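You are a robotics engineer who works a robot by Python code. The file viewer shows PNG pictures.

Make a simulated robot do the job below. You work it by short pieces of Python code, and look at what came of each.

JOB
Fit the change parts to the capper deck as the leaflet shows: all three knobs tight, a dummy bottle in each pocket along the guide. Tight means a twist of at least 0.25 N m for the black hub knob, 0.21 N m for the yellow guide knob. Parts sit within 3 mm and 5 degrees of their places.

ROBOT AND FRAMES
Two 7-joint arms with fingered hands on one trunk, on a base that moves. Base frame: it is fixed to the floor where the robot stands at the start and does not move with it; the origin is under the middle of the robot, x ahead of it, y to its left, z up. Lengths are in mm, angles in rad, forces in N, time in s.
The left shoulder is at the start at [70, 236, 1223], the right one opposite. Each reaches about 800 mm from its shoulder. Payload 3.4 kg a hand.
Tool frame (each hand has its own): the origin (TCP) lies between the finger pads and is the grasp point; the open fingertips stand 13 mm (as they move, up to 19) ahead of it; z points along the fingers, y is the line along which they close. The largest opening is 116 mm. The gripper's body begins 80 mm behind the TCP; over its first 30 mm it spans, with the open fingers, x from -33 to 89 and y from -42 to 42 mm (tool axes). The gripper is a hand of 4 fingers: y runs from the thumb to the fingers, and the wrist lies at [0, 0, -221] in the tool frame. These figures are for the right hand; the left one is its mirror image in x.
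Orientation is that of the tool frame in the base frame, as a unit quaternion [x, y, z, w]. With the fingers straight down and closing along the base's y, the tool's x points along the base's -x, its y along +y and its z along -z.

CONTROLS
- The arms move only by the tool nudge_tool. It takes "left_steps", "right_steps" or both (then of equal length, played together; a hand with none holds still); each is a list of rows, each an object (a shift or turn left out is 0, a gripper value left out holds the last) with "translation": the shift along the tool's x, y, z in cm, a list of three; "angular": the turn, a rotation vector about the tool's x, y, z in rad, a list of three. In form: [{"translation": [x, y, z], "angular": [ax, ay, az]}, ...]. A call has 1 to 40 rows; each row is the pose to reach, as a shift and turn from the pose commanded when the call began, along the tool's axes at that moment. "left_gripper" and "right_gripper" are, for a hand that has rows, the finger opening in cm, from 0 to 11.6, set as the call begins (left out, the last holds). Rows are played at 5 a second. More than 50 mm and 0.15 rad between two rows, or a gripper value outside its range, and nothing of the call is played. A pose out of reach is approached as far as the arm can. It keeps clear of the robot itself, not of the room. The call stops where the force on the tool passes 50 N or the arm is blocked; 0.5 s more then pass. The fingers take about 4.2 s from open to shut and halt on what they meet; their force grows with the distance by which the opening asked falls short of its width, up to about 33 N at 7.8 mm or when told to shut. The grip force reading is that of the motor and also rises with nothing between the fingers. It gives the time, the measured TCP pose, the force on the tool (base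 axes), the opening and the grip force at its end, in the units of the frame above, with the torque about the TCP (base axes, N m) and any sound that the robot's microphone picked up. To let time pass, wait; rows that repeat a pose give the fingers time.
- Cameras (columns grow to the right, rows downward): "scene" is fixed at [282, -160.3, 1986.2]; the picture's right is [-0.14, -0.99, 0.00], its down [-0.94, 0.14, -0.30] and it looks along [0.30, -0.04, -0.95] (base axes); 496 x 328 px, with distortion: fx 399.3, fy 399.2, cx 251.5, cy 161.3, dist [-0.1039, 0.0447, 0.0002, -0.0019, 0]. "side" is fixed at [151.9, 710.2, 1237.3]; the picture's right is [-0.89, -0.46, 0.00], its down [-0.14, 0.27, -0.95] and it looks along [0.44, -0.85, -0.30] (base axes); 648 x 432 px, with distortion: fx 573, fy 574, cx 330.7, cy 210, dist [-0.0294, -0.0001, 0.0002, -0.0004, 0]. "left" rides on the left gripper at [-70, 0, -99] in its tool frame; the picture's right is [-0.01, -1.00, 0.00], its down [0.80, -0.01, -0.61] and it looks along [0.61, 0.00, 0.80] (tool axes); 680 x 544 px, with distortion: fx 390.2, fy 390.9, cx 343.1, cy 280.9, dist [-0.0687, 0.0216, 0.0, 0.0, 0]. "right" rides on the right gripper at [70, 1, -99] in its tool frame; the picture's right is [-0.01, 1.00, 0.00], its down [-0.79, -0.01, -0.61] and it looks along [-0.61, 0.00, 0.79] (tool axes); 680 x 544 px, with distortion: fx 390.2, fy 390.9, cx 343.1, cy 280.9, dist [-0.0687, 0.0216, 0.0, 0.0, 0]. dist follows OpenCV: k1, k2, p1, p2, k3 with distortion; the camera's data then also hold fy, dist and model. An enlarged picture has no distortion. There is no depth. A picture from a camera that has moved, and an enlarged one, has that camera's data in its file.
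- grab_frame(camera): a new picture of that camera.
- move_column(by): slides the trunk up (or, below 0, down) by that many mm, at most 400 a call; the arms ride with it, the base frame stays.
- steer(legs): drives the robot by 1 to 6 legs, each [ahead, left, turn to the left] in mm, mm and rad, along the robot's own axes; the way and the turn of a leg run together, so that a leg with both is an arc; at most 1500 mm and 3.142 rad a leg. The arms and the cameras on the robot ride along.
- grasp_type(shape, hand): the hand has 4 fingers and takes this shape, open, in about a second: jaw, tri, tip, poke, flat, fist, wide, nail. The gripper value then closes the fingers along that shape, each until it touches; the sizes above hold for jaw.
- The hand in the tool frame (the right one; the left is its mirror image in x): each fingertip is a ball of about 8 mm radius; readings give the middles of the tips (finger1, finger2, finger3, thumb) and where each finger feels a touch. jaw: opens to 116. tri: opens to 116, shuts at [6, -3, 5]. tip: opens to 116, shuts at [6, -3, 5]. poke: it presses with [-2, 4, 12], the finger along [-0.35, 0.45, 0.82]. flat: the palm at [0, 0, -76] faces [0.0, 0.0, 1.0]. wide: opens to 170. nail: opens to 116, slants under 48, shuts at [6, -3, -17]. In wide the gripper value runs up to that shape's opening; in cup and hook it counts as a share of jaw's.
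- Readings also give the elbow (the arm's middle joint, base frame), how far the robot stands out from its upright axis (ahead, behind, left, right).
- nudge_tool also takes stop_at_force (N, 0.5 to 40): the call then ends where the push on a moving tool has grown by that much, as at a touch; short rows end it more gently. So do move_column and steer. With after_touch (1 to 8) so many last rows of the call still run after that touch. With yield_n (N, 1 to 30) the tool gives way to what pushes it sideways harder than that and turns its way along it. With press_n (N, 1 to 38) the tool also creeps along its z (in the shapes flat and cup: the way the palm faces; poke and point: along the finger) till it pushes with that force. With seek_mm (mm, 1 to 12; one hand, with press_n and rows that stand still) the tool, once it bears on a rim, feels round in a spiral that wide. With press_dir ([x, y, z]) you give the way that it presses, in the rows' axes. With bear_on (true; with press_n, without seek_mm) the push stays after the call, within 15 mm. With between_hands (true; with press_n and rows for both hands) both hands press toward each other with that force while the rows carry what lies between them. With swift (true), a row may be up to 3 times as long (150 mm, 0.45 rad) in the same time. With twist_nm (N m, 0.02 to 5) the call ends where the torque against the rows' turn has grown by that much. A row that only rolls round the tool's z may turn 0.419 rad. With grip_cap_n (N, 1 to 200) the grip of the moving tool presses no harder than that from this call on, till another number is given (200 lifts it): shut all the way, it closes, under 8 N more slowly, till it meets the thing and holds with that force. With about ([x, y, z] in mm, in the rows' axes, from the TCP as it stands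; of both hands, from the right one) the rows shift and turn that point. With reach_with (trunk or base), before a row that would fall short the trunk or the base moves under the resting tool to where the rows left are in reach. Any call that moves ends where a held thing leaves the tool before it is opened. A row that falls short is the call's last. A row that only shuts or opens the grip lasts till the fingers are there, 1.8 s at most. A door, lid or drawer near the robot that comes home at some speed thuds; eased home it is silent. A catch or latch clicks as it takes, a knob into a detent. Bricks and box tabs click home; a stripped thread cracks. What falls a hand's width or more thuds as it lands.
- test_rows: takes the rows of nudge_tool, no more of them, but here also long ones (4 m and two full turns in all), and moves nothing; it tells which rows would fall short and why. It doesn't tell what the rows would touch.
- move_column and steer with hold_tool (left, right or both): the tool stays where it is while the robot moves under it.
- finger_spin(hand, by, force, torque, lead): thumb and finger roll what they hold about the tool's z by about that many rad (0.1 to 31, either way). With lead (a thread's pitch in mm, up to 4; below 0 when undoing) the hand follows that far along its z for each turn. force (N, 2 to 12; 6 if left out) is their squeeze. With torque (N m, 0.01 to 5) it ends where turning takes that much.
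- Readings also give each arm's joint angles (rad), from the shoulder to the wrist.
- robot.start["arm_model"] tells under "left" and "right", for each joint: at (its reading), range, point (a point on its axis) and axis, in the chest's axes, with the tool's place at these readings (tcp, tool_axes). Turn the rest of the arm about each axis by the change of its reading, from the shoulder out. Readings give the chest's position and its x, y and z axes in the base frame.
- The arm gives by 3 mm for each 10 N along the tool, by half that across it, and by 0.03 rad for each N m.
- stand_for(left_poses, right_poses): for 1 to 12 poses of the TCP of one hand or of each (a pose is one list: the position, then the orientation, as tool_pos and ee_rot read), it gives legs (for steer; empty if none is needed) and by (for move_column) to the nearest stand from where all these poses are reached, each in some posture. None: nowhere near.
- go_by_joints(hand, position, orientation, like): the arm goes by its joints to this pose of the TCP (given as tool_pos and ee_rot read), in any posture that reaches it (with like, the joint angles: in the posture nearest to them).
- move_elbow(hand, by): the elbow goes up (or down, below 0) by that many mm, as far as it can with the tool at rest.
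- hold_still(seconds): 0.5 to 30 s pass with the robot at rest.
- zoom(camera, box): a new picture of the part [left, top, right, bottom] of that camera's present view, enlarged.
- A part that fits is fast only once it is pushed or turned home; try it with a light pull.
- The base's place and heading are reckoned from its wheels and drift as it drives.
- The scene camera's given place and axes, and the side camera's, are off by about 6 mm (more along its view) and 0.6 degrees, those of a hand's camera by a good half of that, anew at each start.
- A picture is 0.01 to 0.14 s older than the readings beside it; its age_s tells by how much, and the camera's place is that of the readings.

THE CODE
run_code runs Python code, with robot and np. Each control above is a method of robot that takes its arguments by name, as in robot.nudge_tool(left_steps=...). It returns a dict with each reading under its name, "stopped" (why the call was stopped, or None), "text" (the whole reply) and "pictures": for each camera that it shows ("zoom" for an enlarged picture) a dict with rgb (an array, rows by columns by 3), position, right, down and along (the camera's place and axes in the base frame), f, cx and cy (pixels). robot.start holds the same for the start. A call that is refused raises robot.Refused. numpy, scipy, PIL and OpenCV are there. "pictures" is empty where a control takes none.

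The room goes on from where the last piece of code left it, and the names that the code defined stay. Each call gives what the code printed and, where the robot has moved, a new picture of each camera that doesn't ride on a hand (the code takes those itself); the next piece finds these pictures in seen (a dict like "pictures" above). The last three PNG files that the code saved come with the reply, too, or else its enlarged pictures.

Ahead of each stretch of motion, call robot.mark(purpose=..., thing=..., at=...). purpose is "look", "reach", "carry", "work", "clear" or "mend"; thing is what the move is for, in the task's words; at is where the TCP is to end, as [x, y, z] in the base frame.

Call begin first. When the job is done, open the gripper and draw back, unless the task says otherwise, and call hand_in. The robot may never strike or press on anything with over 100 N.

Request:
begin()

```text
The code runs in /workdir/runs/start0.
time: 0.0
left_tool_pos: [409.7, -15.3, 1149.3]
left_ee_rot: [0.0, 1.0, 0.0, -0.001]
left_ft_force: [1.0, 0.2, 0.3]
left_wrist_torque: [0.0, 0.02, 0.01]
left_opening: 115.7
left_gripper_force: 0.1
left_shape: jaw
left_fingertips: [[-19.2, 66.3, 4.9], [18.6, 66.1, 4.5], [19.0, -65.9, 6.2], [-19.9, -66.6, 4.6]]
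left_joint angles: [1.789, 0.234, -1.356, 1.593, -1.346, 1.826, -0.161]
left_elbow: [335.7, 274.0, 1288.1]
right_tool_pos: [327.2, -472.3, 1108.4]
right_ee_rot: [0.0, 1.0, 0.0, -0.001]
right_ft_force: [-0.1, 0.5, -0.5]
right_wrist_torque: [0.01, -0.01, -0.03]
right_opening: 115.7
right_gripper_force: 0.0
right_shape: jaw
right_fingertips: [[19.7, 65.5, 5.2], [-18.7, 66.5, 4.8], [-19.0, -65.2, 4.5], [19.1, -65.9, 4.9]]
right_joint angles: [0.695, 2.025, -0.583, 1.993, -1.192, 1.573, 1.719]
right_elbow: [17.5, -490.0, 1318.8]
trunk travel left (down, up): [-729.0, 211.0]
robot x, y, heading: [3.0, -3.6, 0.003]
stands out: [507.0, 263.0, 333.0, 557.0]
chest position: [3.1, -2.4, 1223.2]
chest axes: [[1.0, 0.0, -0.002], [0.0, 1.0, 0.0016], [0.002, -0.0016, 1.0]]
at 0 s; pictures: scene, side
```

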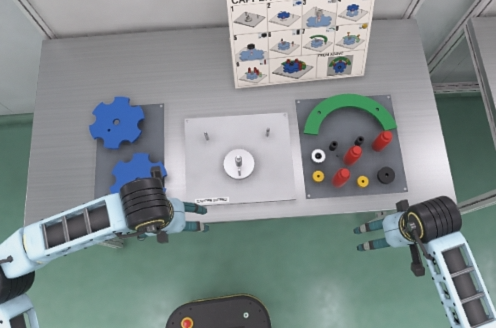

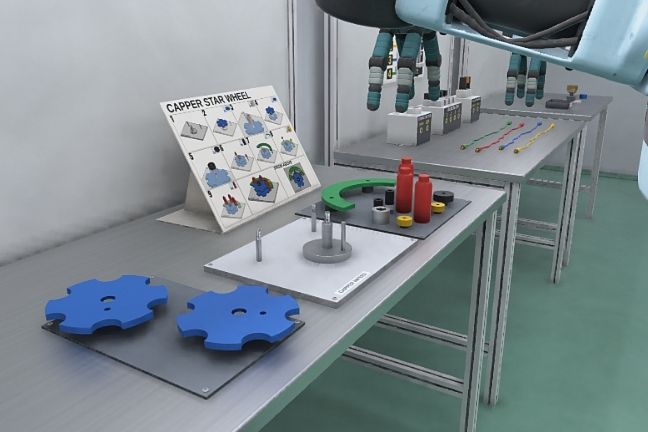

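```python
from PIL import Image
print(robot.start.keys())
print(robot.start['arm_model'])
def z(cam, box, name):
    r = robot.zoom(camera=cam, box=box)
    p = r['pictures']['zoom']
    Image.fromarray(p['rgb']).save(name)
    print(p['rgb'].shape, {k:v for k,v in p.items() if k!='rgb'})
    return p
p1=z('side',[155,80,325,235],'a.png')
p2=z('scene',[220,0,380,95],'b.png')
```

```text
dict_keys(['stopped', 'text', 'time', 'left_tool_pos', 'left_ee_rot', 'left_ft_force', 'left_wrist_torque', 'left_opening', 'left_gripper_force', 'left_shape', 'left_fingertips', 'left_joint angles', 'left_elbow', 'right_tool_pos', 'right_ee_rot', 'right_ft_force', 'right_wrist_torque', 'right_opening', 'right_gripper_force', 'right_shape', 'right_fingertips', 'right_joint angles', 'right_elbow', 'trunk travel left (down, up)', 'robot x, y, heading', 'stands out', 'chest position', 'chest axes', 'pictures', 'arm_model'])
{'left': {'at': [1.78931, 0.23405, -1.35542, 1.59314, -1.346, 1.82561, -0.15987], 'range': [[-1.15192, 2.96706], [-0.40143, 2.56563], [-2.56563, 2.56563], [0.03491, 2.51327], [-2.86234, 2.86234], [-2.00713, 2.00713], [-3.00197, 3.00197]], 'point': [[67.5, 171.1, 0.0], [67.5, 238.0, -0.2], [145.4, 257.1, 17.3], [332.1, 274.3, 65.4], [374.3, 187.7, 96.4], [405.9, -9.4, 149.0], [406.1, -9.5, 94.0]], 'axis': [[0.0, -1.0, 0.0016], [-0.2188, 0.0016, 0.9758], [-0.9492, -0.2323, -0.2125], [0.2621, -0.2095, -0.942], [-0.1531, 0.9548, -0.2549], [0.9873, 0.1591, 0.0027], [-0.0031, 0.0024, 1.0]], 'slides': [False, False, False, False, False, False, False], 'tcp': [406.6, -9.9, -72.4], 'tool_axes': [[-1.0, 0.0001, -0.0031], [0.0001, 1.0, -0.0024], [0.0031, -0.0024, -1.0]]}, 'right': {'at': [0.69482, 2.02371, -0.58259, 1.99299, -1.19293, 1.57307, 1.71967], 'range': [[-1.15192, 2.96706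], [-0.40143, 2.56563], [-2.56563, 2.56563], [0.03491, 2.51327], [-2.86234, 2.86234], [-2.00713, 2.00713], [-3.00197, 3.00197]], 'point': [[67.5, -167.2, 0.5], [67.5, -234.1, 0.6], [44.5, -307.9, 28.3], [18.1, -486.8, 97.3], [118.1, -498.7, 108.4], [322.2, -467.9, 109.5], [322.3, -468.1, 54.5]], 'axis': [[0.0, -1.0, 0.0016], [-0.7669, -0.001, -0.6418], [-0.2809, -0.8986, 0.337], [-0.0599, 0.3669, 0.9283], [0.9888, 0.1489, 0.005], [-0.1488, 0.9889, -0.003], [0.0031, -0.0025, -1.0]], 'slides': [False, False, False, False, False, False, False], 'tcp': [322.9, -468.5, -112.0], 'tool_axes': [[-1.0, -0.0006, -0.0031], [-0.0005, 1.0, -0.0025], [0.0031, -0.0025, -1.0]]}}
(436, 648, 3) {'position': array([ 151.9,  710.2, 1237.3]), 'right': array([-0.8888, -0.4582,  0.    ]), 'down': array([-0.1375,  0.2666, -0.9539]), 'along': array([ 0.4371, -0.8479, -0.3   ]), 'f': 1609.9, 'cx': 579.7, 'cy': 366.0, 'age_s': 0.075}
(324, 496, 3) {'position': array([ 282. , -160.3, 1986.2]), 'right': array([-0.1423, -0.9898,  0.    ]), 'down': array([-0.9445,  0.1358, -0.2993]), 'along': array([ 0.2962, -0.0426, -0.9542]), 'f': 1206.1, 'cx': 96.2, 'cy': 513.0, 'age_s': 0.098}
at 0 s; pictures: a.png, b.png
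```

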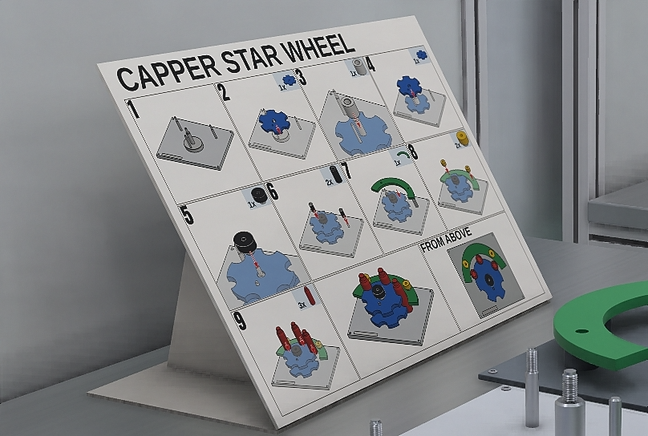

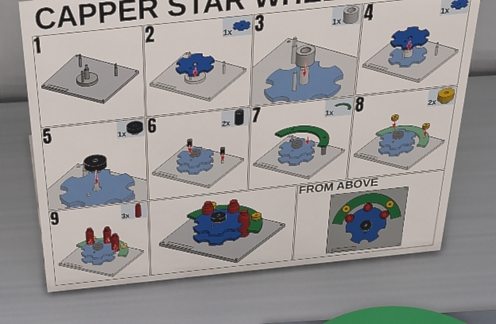

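```python
def zz(cam, box, name=None, s=2):
    r = robot.zoom(camera=cam, box=box)
    p = r['pictures']['zoom']
    if name:
        im=Image.fromarray(p['rgb']); im=im.resize((im.width*s,im.height*s),Image.LANCZOS); im.save(name)
    return p
zz('scene',[228,0,310,54],'a.png')
zz('scene',[295,0,377,54],'b.png')
zz('scene',[228,36,310,90],'c.png')
```

```text
at 0 s; pictures: a.png, b.png, c.png
```

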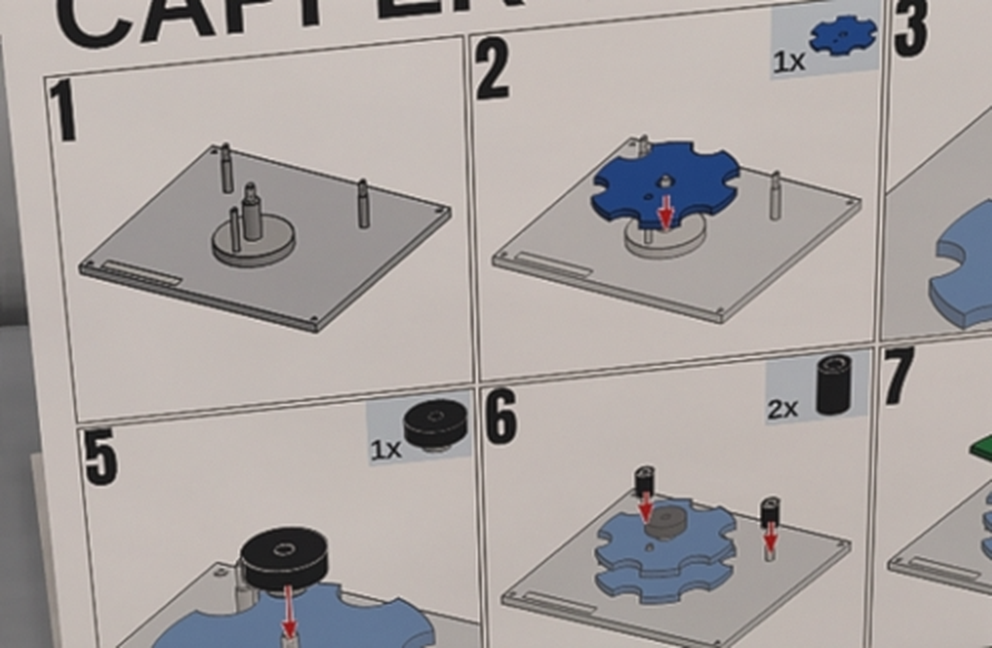

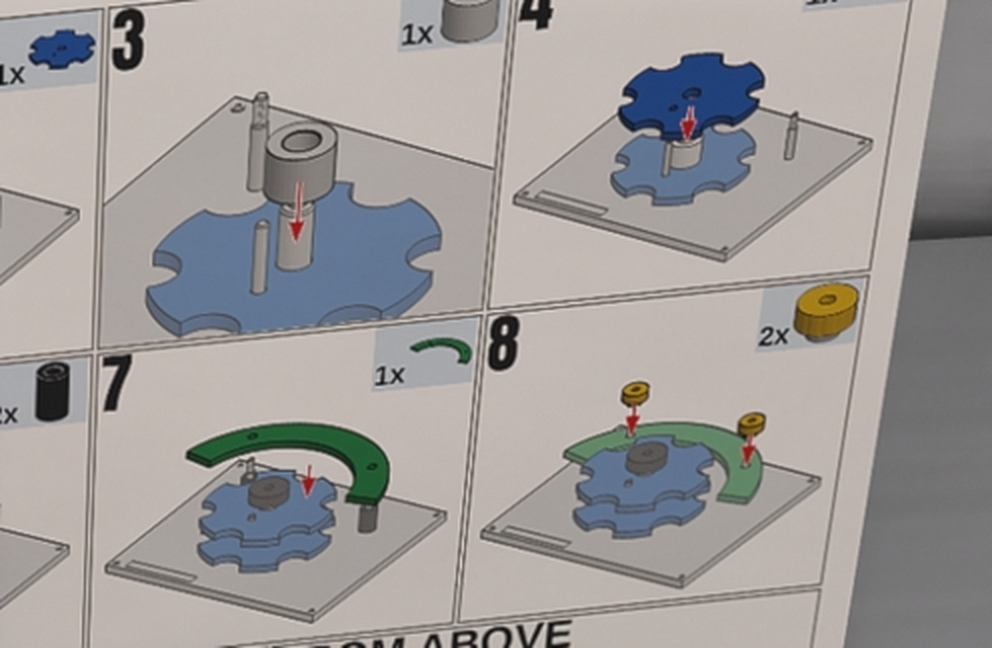

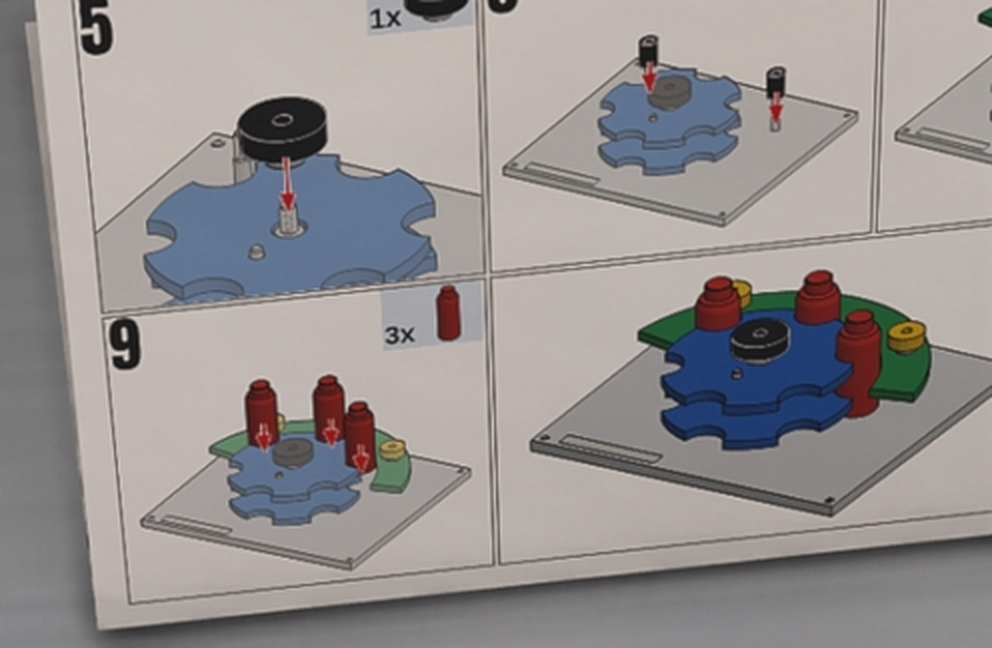

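```python
zz('scene',[290,36,372,90],'a.png')
zz('side',[175,95,283,167],'b.png')
zz('side',[195,140,315,225],'c.png')
```

```text
at 0 s; pictures: a.png, b.png, c.png
```

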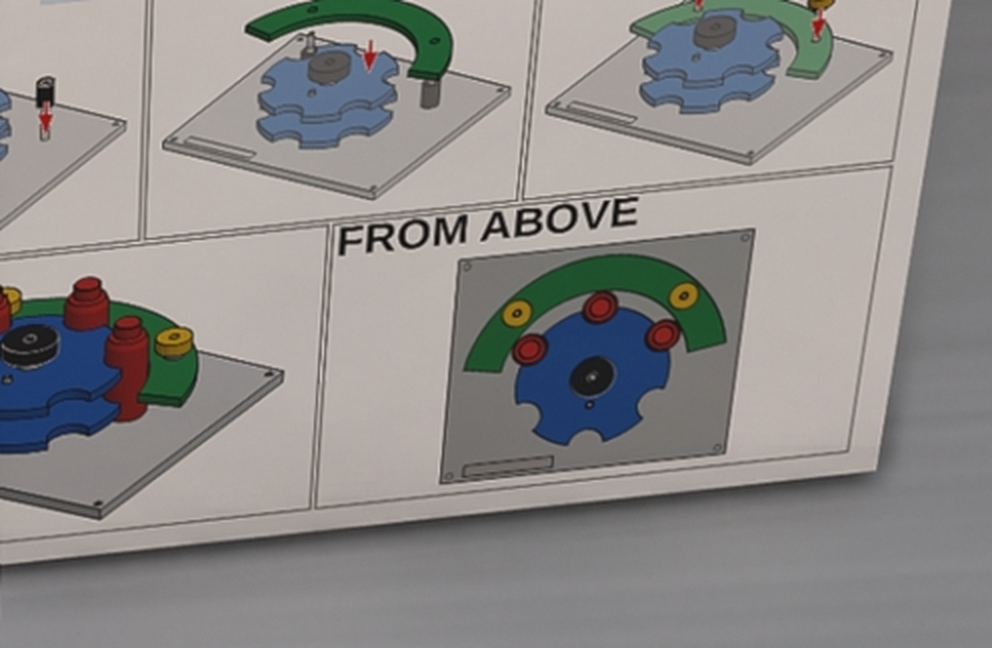

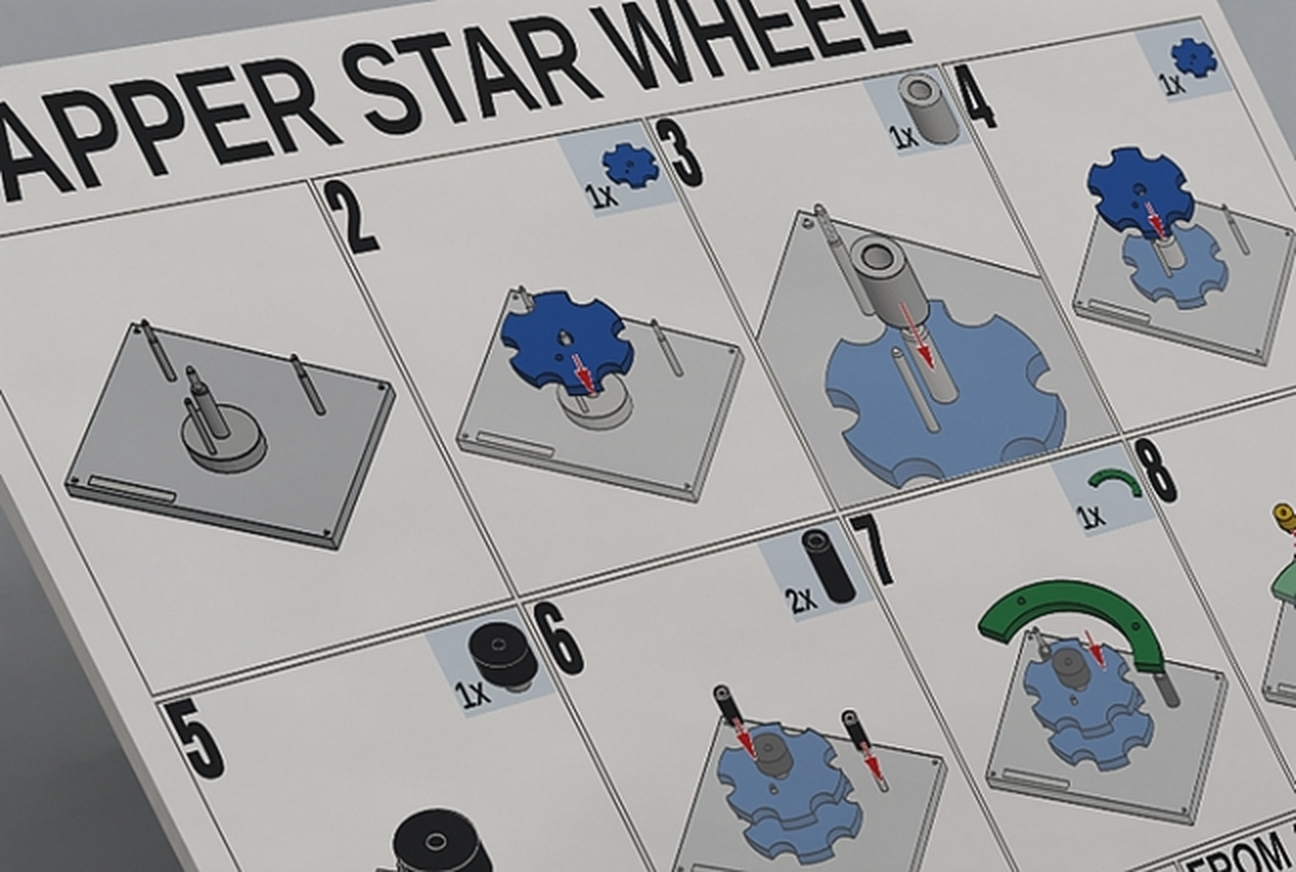

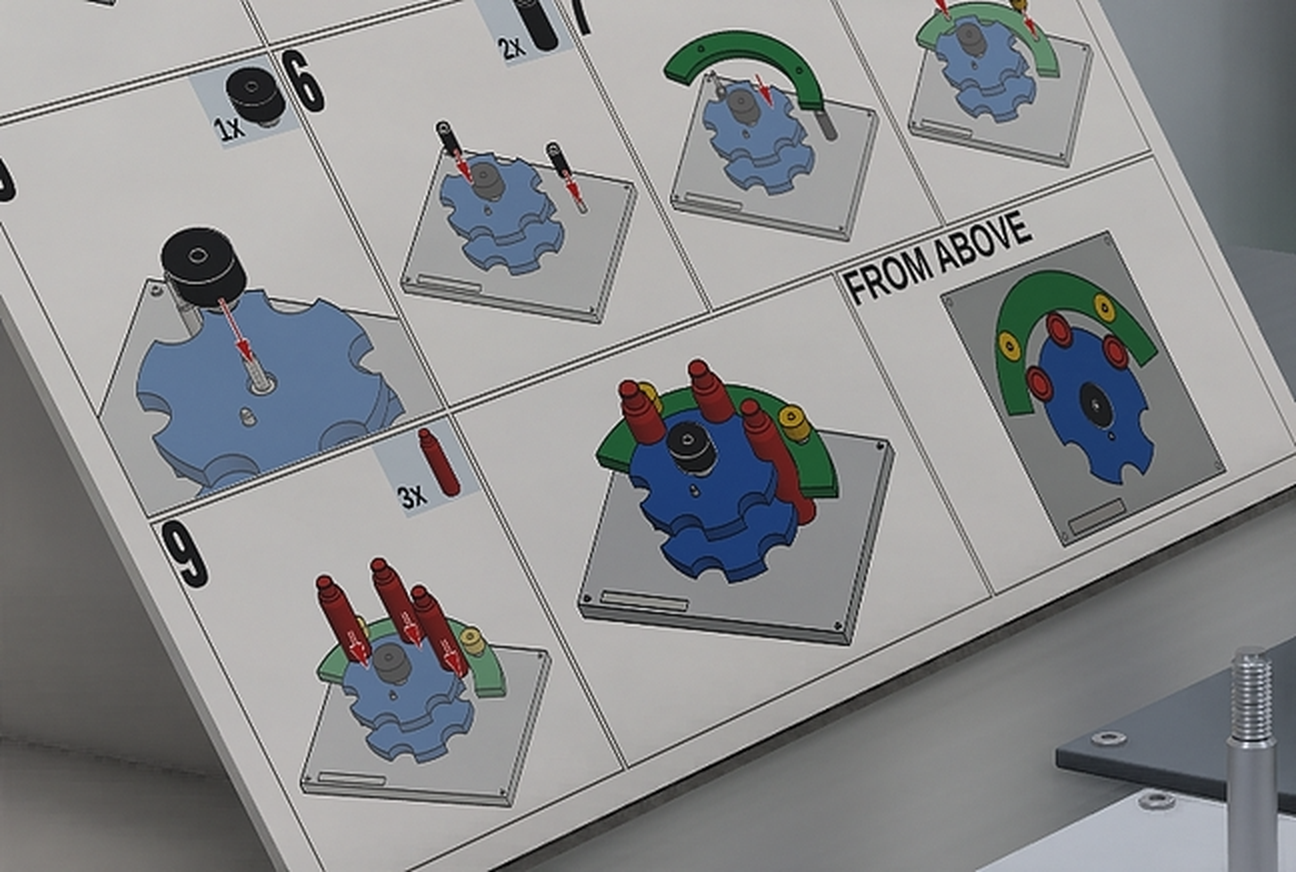

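```python
S_w=zz('side',[30,255,320,405],'a.png')
S_d=zz('side',[195,185,425,320],'b.png')
S_t=zz('side',[305,140,480,250],'c.png')
```

```text
at 0 s; pictures: a.png, b.png, c.png
```

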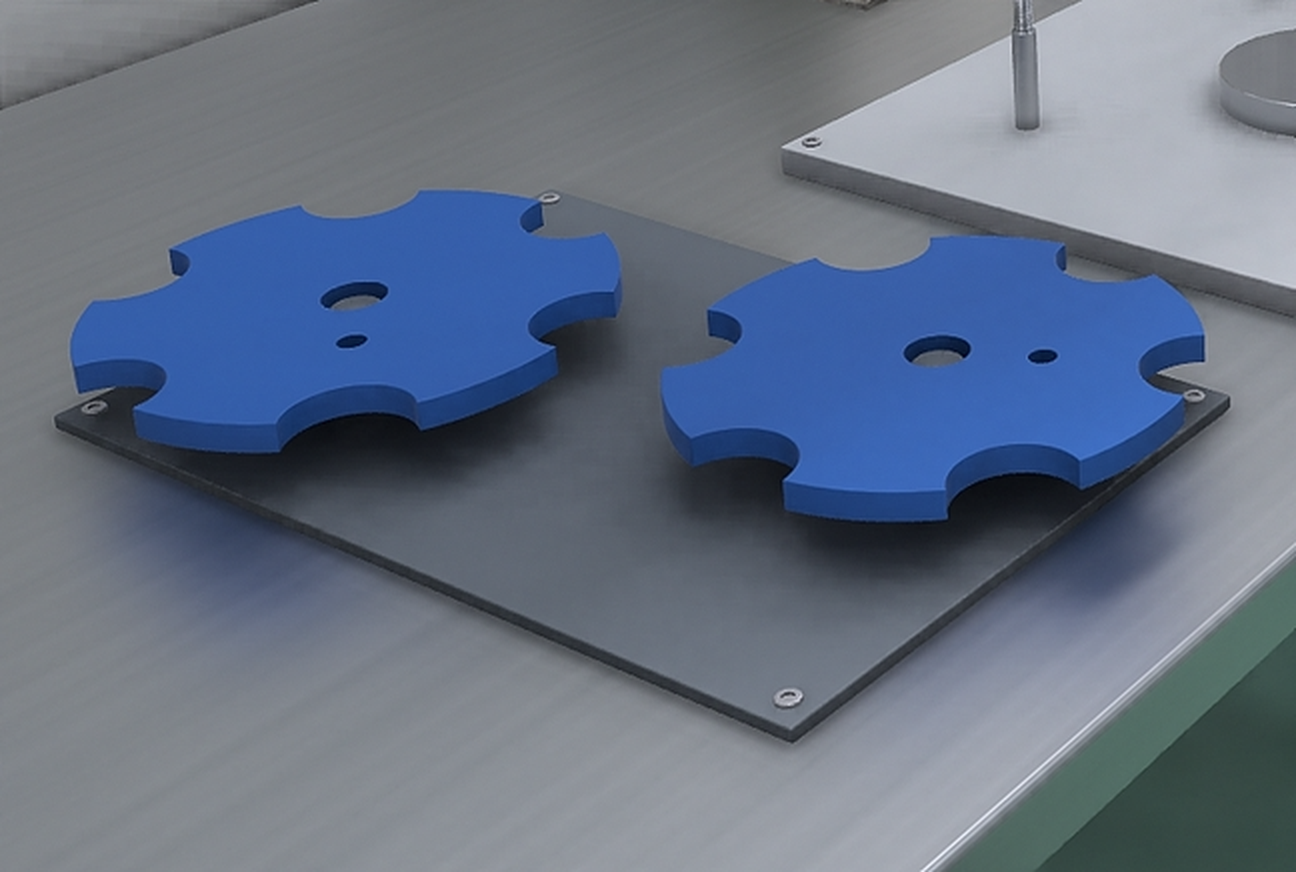

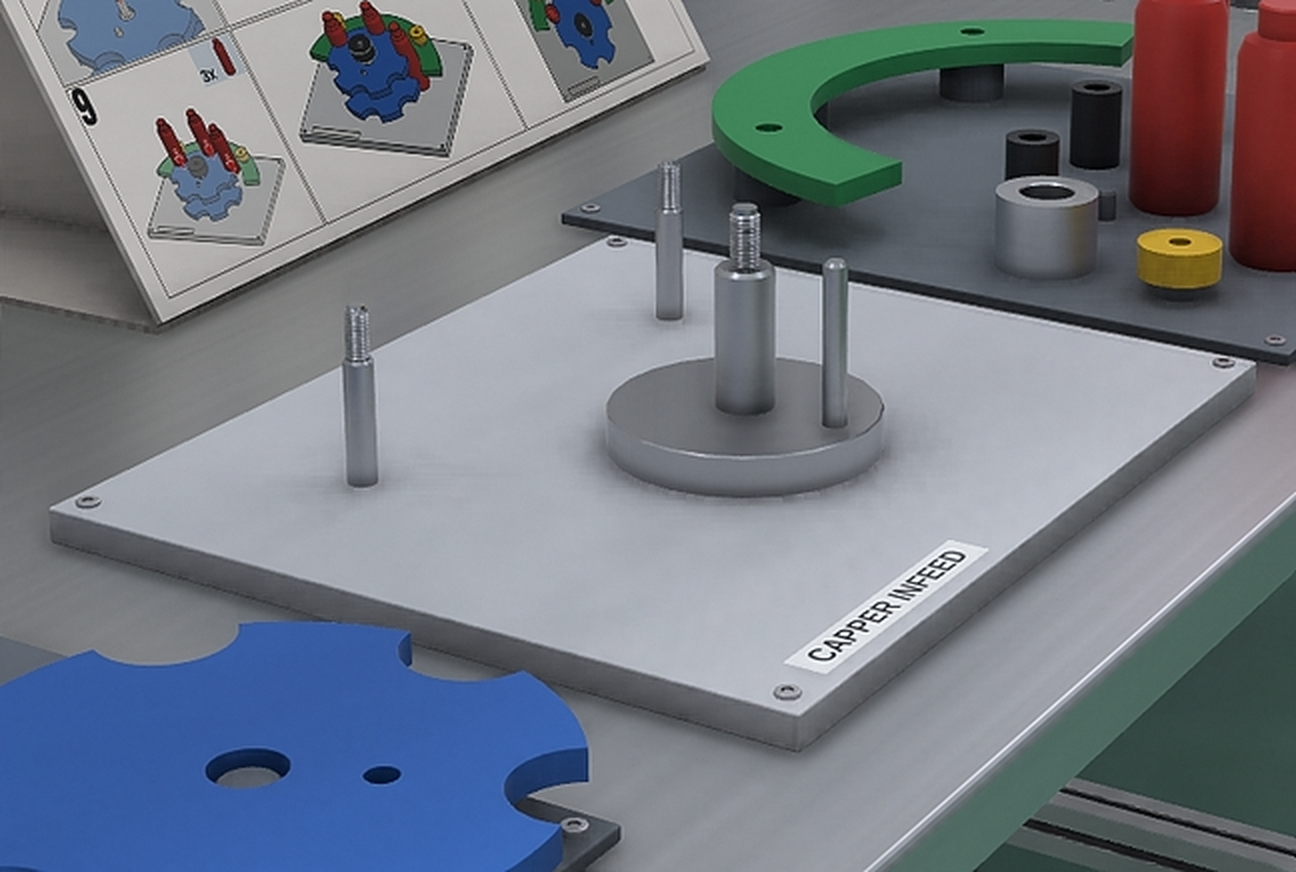

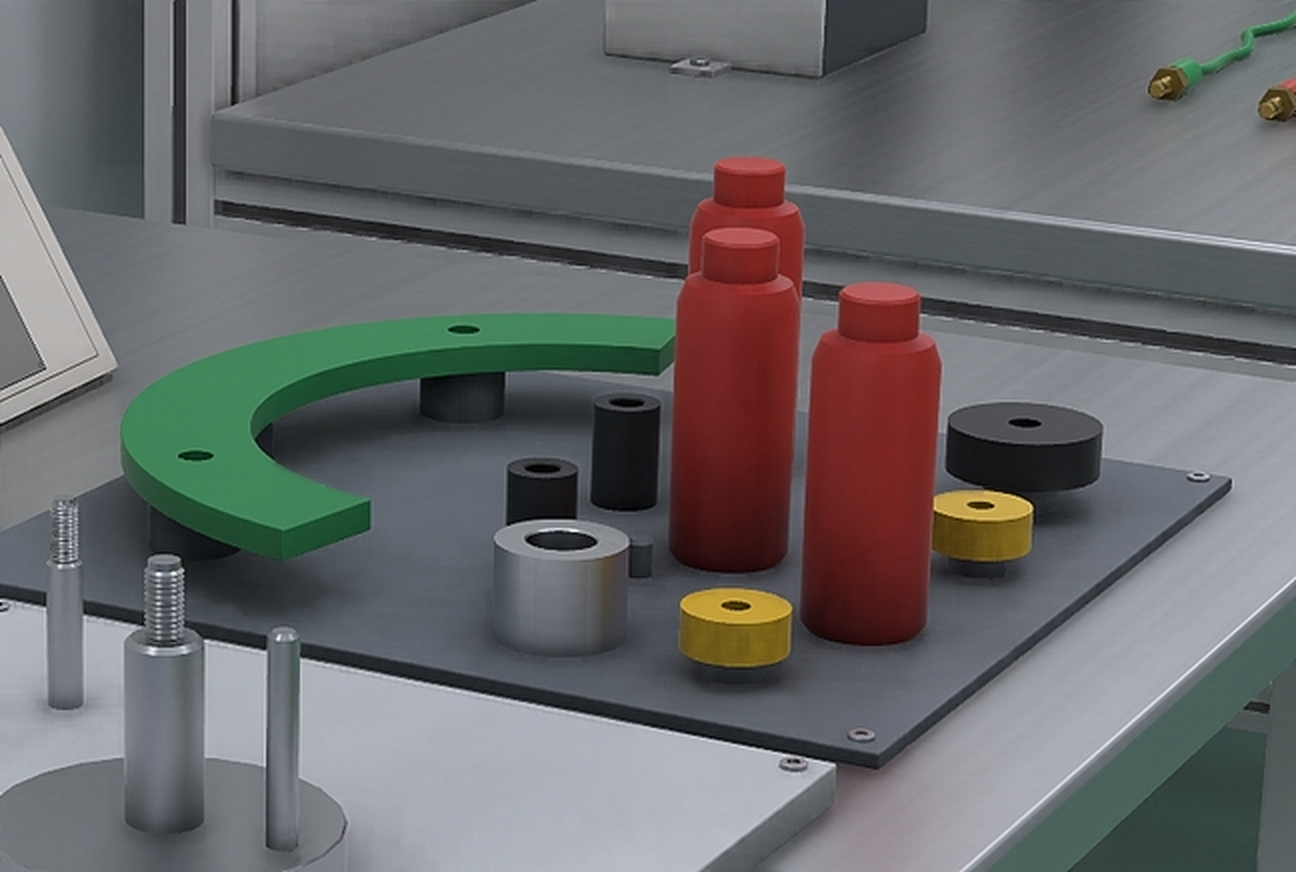

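```python
C_w=zz('scene',[60,85,210,205],'a.png')
C_d=zz('scene',[170,105,310,210],'b.png')
C_t=zz('scene',[285,85,425,205],'c.png')
```

```text
at 0 s; pictures: a.png, b.png, c.png
```

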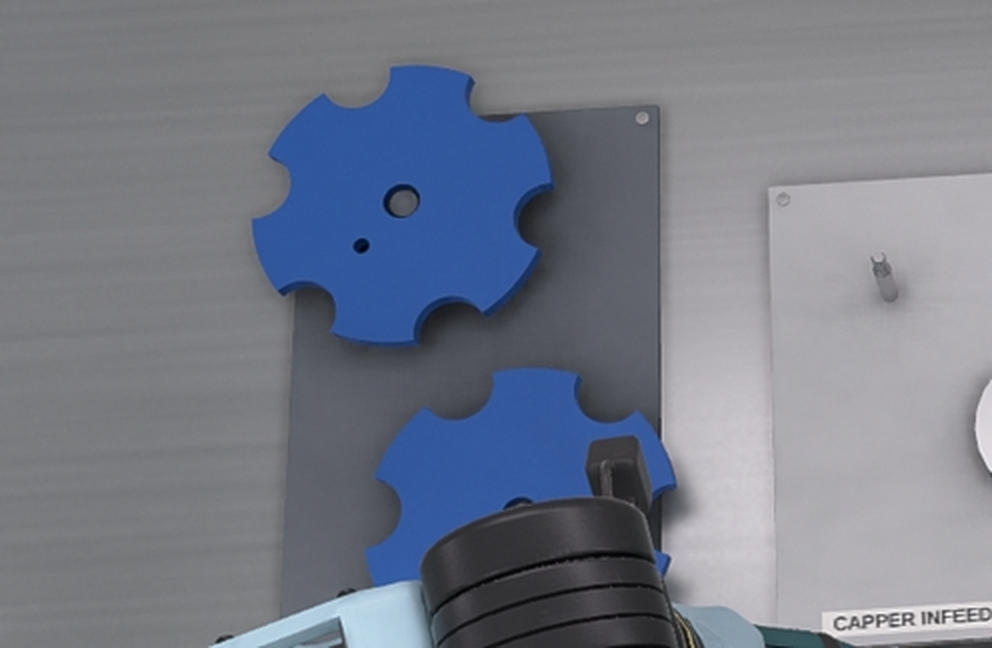

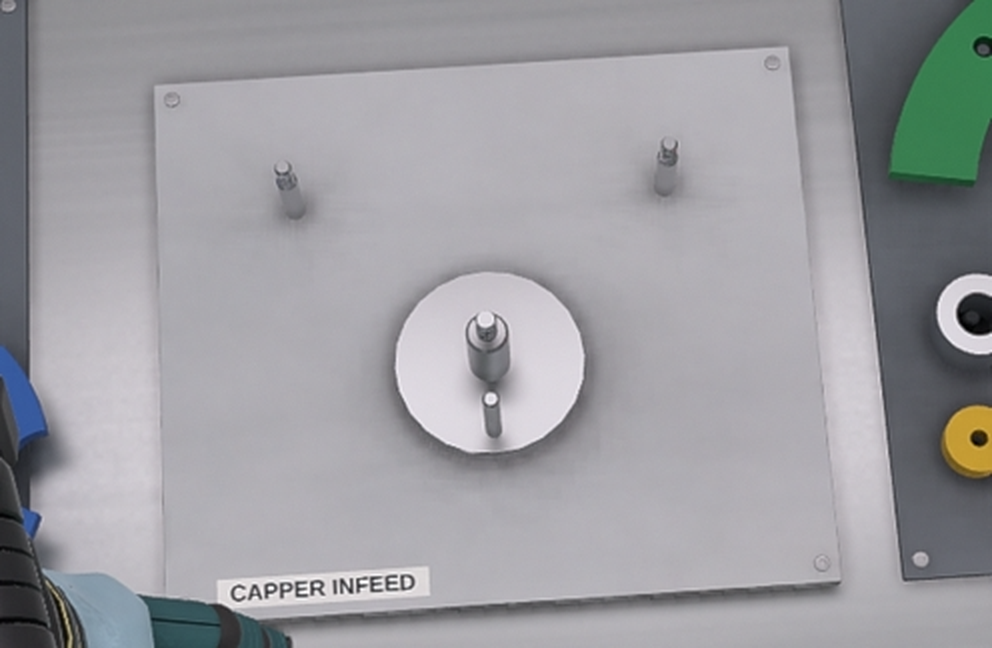

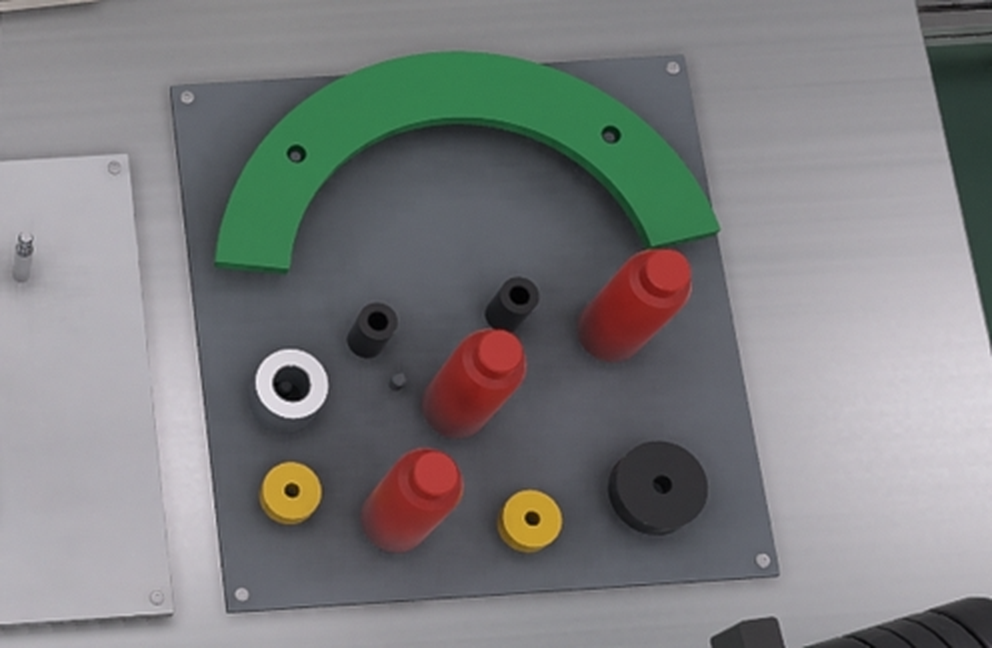

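```python
def gf(cam,name=None,s=1):
    r=robot.grab_frame(camera=cam)
    p=r['pictures'][cam]
    if name:
        im=Image.fromarray(p['rgb']); 
        if s!=1: im=im.resize((int(im.width*s),int(im.height*s)),Image.LANCZOS)
        im.save(name)
    return p
L0=gf('left','a.png',2); R0=gf('right','b.png',2)
for p in (L0,R0): print({k:v for k,v in p.items() if k!='rgb'})
print({k:v for k,v in robot.start['pictures']['scene'].items() if k!='rgb'})
```

```text
{'position': array([ 482.3,  -14.7, 1247.5]), 'right': array([ 1.02e-02, -1.00e+00, -1.00e-04]), 'down': array([-0.7945, -0.0082,  0.6073]), 'along': array([-0.6072, -0.0062, -0.7945]), 'f': 390.2, 'cx': 343.1, 'cy': 280.9, 'fy': 390.9, 'dist': array([-0.0687,  0.0216,  0.    ,  0.    ,  0.    ]), 'model': 'radial', 'age_s': 0.099}
{'position': array([ 256.9, -470.3, 1206.7]), 'right': array([8.7e-03, 1.0e+00, 2.0e-04]), 'down': array([ 0.7957, -0.0071,  0.6058]), 'along': array([ 0.6057, -0.0052, -0.7957]), 'f': 390.2, 'cx': 343.1, 'cy': 280.9, 'fy': 390.9, 'dist': array([-0.0687,  0.0216,  0.    ,  0.    ,  0.    ]), 'model': 'radial', 'age_s': 0.107}
{'position': array([ 282. , -160.3, 1986.2]), 'right': array([-0.1423, -0.9898,  0.    ]), 'down': array([-0.9445,  0.1358, -0.2993]), 'along': array([ 0.2962, -0.0426, -0.9542]), 'f': 399.3, 'cx': 251.5, 'cy': 161.3, 'fy': 399.2, 'dist': array([-0.1039,  0.0447,  0.0002, -0.0019,  0.    ]), 'model': 'radial', 'age_s': 0.098}
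at 0 s; pictures: a.png, b.png
```

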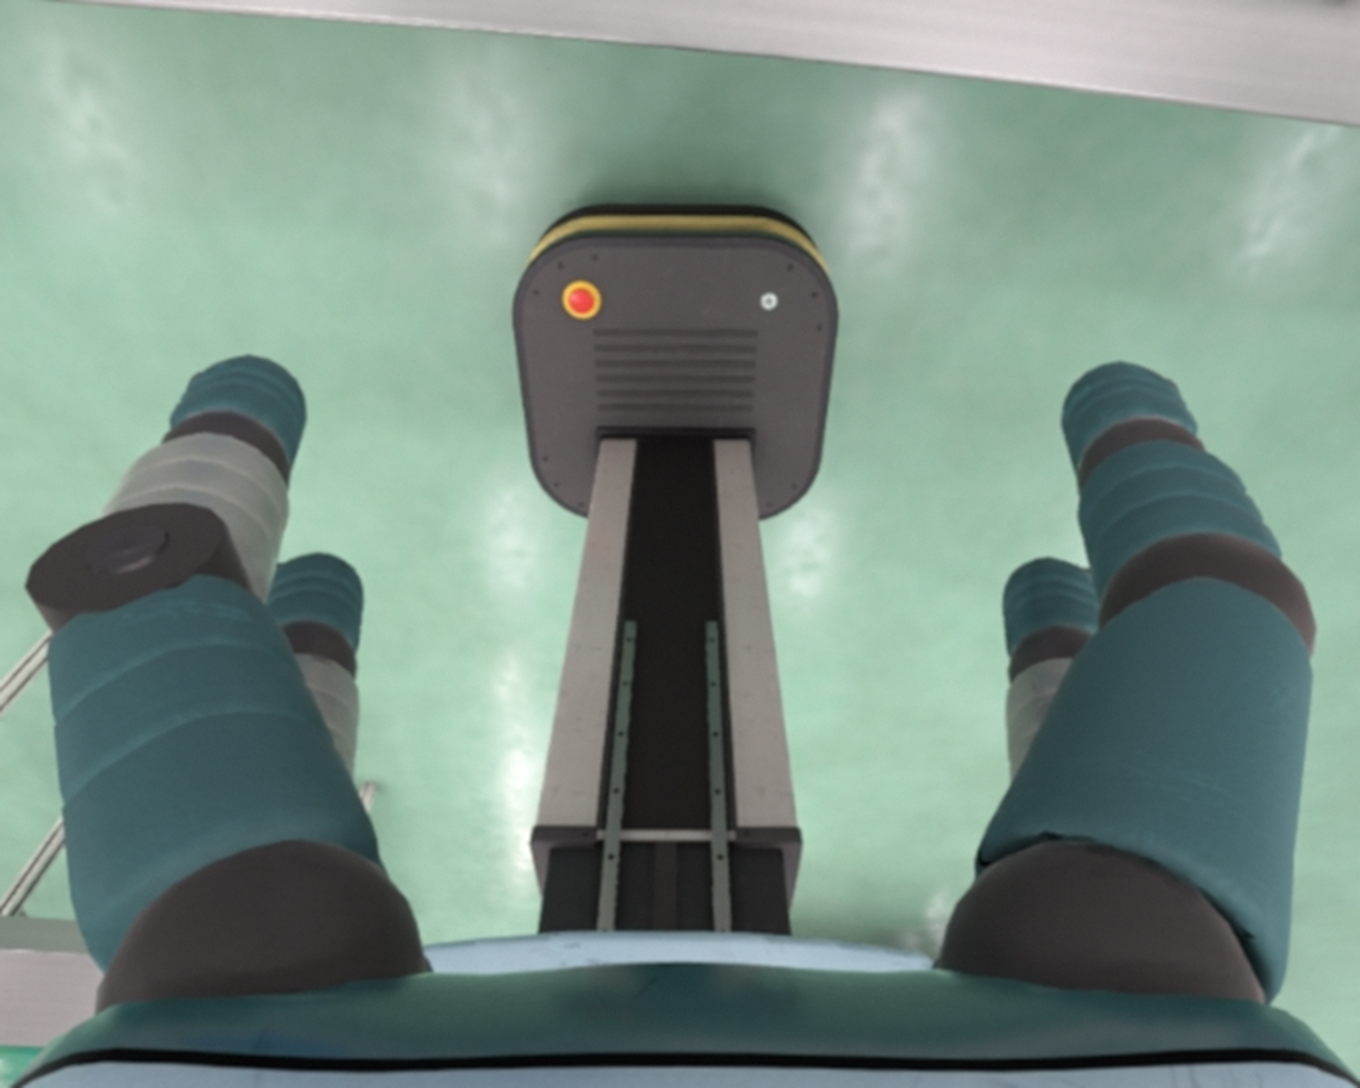

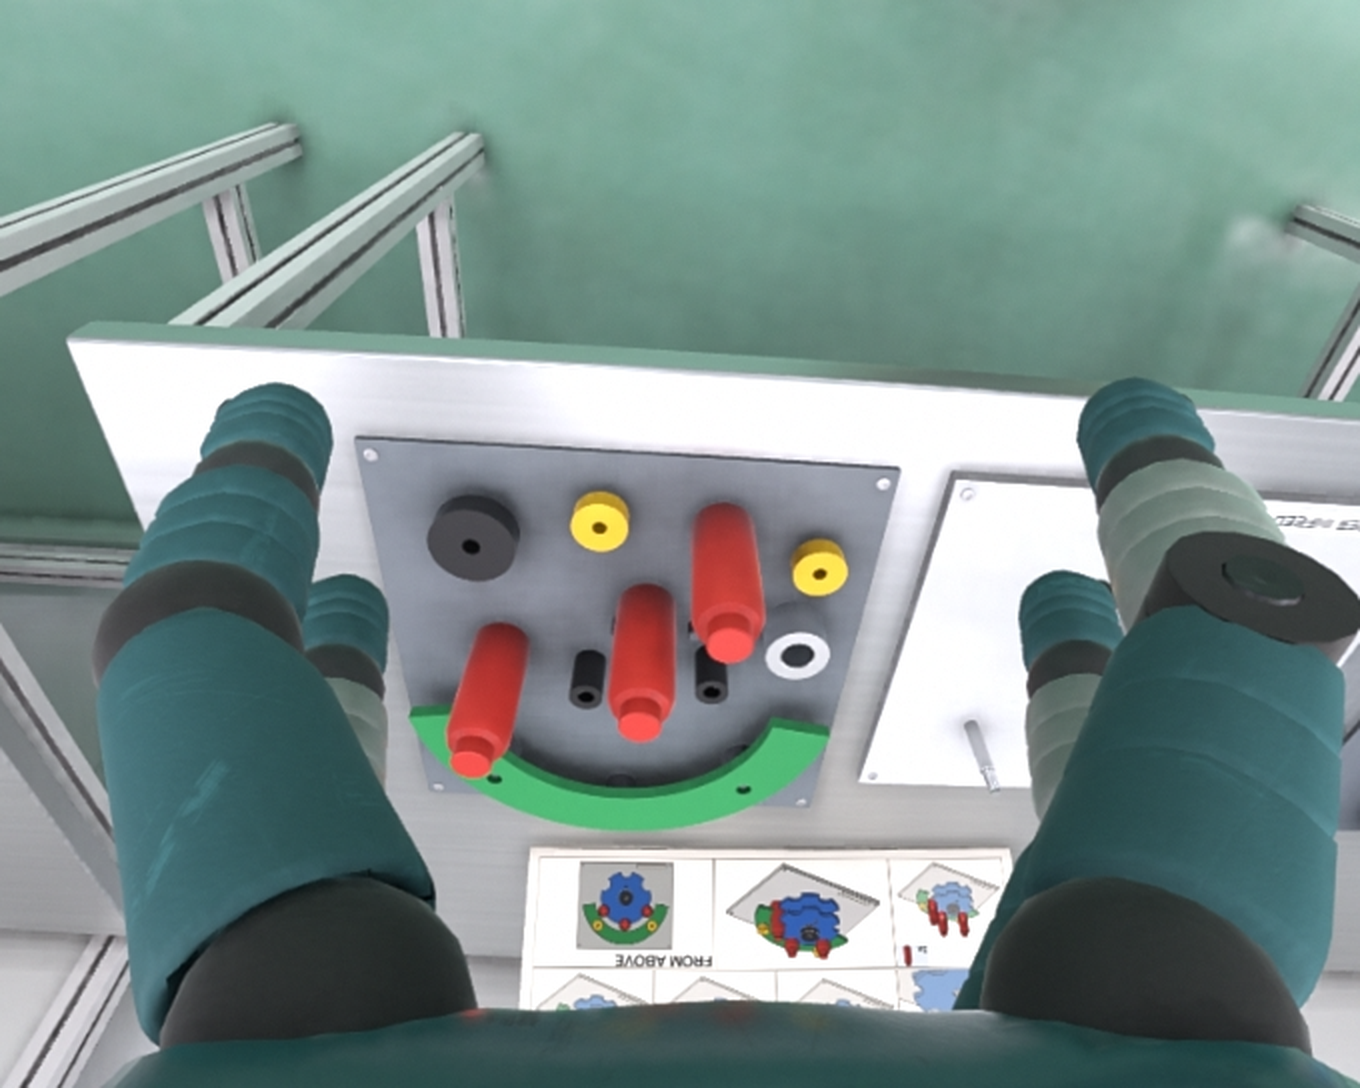

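```python
import cv2
from scipy.spatial.transform import Rotation as Rot
np.set_printoptions(precision=2,suppress=True,linewidth=150)
def ray(p,U,V,s=2):
    u=(U+0.5)/s-0.5; v=(V+0.5)/s-0.5
    if 'dist' in p:
        K=np.array([[p['f'],0,p['cx']],[0,p['fy'],p['cy']],[0,0,1]])
        x,y=cv2.undistortPoints(np.array([[[u,v]]],float),K,np.array(p['dist']))[0,0]
    else:
        x=(u-p['cx'])/p['f']; y=(v-p['cy'])/p['f']
    d=x*np.array(p['right'])+y*np.array(p['down'])+np.array(p['along'])
    return np.array(p['position'],float), d/np.linalg.norm(d)
def tri(*rays):
    A=np.zeros((3,3));b=np.zeros(3)
    for o,d in rays:
        M=np.eye(3)-np.outer(d,d);A+=M;b+=M@o
    X=np.linalg.solve(A,b)
    return X,[round(float(np.linalg.norm(np.cross(X-o,d))),1) for o,d in rays]
def onz(r,z):
    o,d=r; return o+d*(z-o[2])/d[2]
F={
'hub_top':[(S_d,744,207),(C_d,486,321)],
'pin_top':[(S_d,835,261),(C_d,490,398)],
'studL':[(S_d,357,308),(C_d,283,168)],
'studR':[(S_d,668,164),(C_d,669,144),(R0,994,788)],
'deckFL':[(S_d,88,500),(C_d,171,99)],
'deckFR':[(S_d,617,241),(C_d,772,63),(R0,873,776)],
'deckNR':[(S_d,1223,361),(C_d,822,563),(R0,967,494)],
'w1c':[(S_w,354,295),(C_w,401,200)],
'w1p':[(S_w,351,341),(C_w,361,245)],
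'ltrayFR':[(S_w,548,197),(C_w,642,118)],
'spacer':[(S_t,561,540),(C_t,291,383),(R0,797,655)],
'y1':[(S_t,736,605),(C_t,291,490),(R0,819,574)],
'y2':[(S_t,981,505),(C_t,532,518),(R0,599,527)],
'blk':[(S_t,1025,423),(C_t,661,484),(R0,470,546)],
'sl1':[(S_t,542,467),(C_t,378,320),(R0,711,691)],
'sl2':[(S_t,627,402),(C_t,520,295),(R0,586,696)],
'b1':[(S_t,880,293),(C_t,434,470),(R0,730,645)],
'b2':[(S_t,741,237),(C_t,499,350),(R0,639,726)],
'b3':[(S_t,750,165),(C_t,667,269),(R0,470,764)],
'gL':[(S_t,195,456),(C_t,296,153),(R0,743,790)],
'gR':[(S_t,463,329),(C_t,611,134),(R0,494,779)],
'trayNL':[(S_t,860,734),(C_t,241,594),(R0,883,484)],
'trayNR':[(S_t,1198,475),(C_t,763,560),(R0,370,455)],
}
for k,v in F.items():
    print(k,*tri(*[ray(*a) for a in v]), tri(*[ray(*a) for a in v[:2]])[0])
```

```text
hub_top [ 623.88 -175.6   920.66] [7.1, 7.1] [ 623.88 -175.6   920.66]
pin_top [ 590.2  -172.78  908.21] [7.9, 7.9] [ 590.2  -172.78  908.21]
studL [720.39 -91.37 897.22] [8.1, 8.1] [720.39 -91.37 897.22]
studR [ 702.58 -270.44  893.2 ] [5.8, 12.4, 11.7] [ 707.   -274.15  897.39]
deckFL [789.31 -36.   838.65] [8.5, 8.5] [789.31 -36.   838.65]
deckFR [ 761.72 -334.49  836.29] [5.7, 12.2, 11.6] [ 766.17 -338.59  839.91]
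deckNR [ 502.31 -315.58  837.56] [4.2, 12.2, 9.9] [ 507.   -318.34  839.34]
w1c [810.66 178.63 859.03] [9.2, 9.2] [810.66 178.63 859.03]
w1p [785.97 202.51 858.63] [9.3, 9.3] [785.97 202.51 858.63]
ltrayFR [857.21  42.9  831.13] [8.5, 8.5] [857.21  42.9  831.13]
spacer [ 608.96 -407.7   858.16] [5.3, 12.1, 11.0] [ 613.27 -411.13  861.6 ]
y1 [ 549.71 -397.89  850.24] [4.9, 12.0, 10.2] [ 554.07 -400.91  852.95]
y2 [ 515.39 -526.03  850.24] [4.7, 11.7, 10.8] [ 519.81 -529.68  853.02]
blk [ 523.47 -599.51  856.54] [5.1, 11.1, 10.8] [ 527.41 -602.23  860.4 ]
sl1 [ 637.92 -462.2   861.94] [5.7, 11.9, 11.7] [ 642.05 -465.8   866.11]
sl2 [ 642.09 -544.52  861.73] [5.8, 11.2, 11.7] [ 645.84 -548.24  866.18]
b1 [ 529.77 -455.25  932.08] [5.6, 11.9, 10.7] [ 533.76 -458.61  935.79]
b2 [ 590.53 -503.3   931.4 ] [6.1, 11.0, 11.0] [ 593.83 -506.21  936.24]
b3 [ 623.87 -602.61  930.78] [6.6, 9.9, 11.0] [ 626.25 -604.62  936.58]
gL [ 747.63 -437.35  857.79] [6.1, 11.5, 11.1] [ 751.26 -441.13  861.87]
gR [ 735.11 -621.63  857.19] [6.5, 10.2, 11.4] [ 737.66 -624.27  862.66]
trayNL [ 499.21 -363.03  830.96] [4.4, 12.2, 9.7] [ 503.77 -365.96  832.6 ]
trayNR [ 478.25 -654.72  830.79] [4.4, 11.0, 10.9] [ 482.5  -658.32  833.72]
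at 0 s; pictures: none, as the robot has not moved
```

```python
def z6(cam,cx,cy,name=None,k=6,s=2):
    W,H={'scene':(496,328),'side':(648,432),'left':(680,544),'right':(680,544)}[cam]
    w,h=W/k,H/k
    l=min(max(cx-w/2,0),W-w); t=min(max(cy-h/2,0),H-h)
    return zz(cam,[int(round(l)),int(round(t)),int(round(l+w)),int(round(t+h))],name,s)
S_hub=z6('side',328,235,'a.png')
S_w1=z6('side',106,305,'b.png',k=4.8)
C_w1=z6('scene',117,122,'c.png',k=5.5)
```

```text
at 0 s; pictures: a.png, b.png, c.png
```

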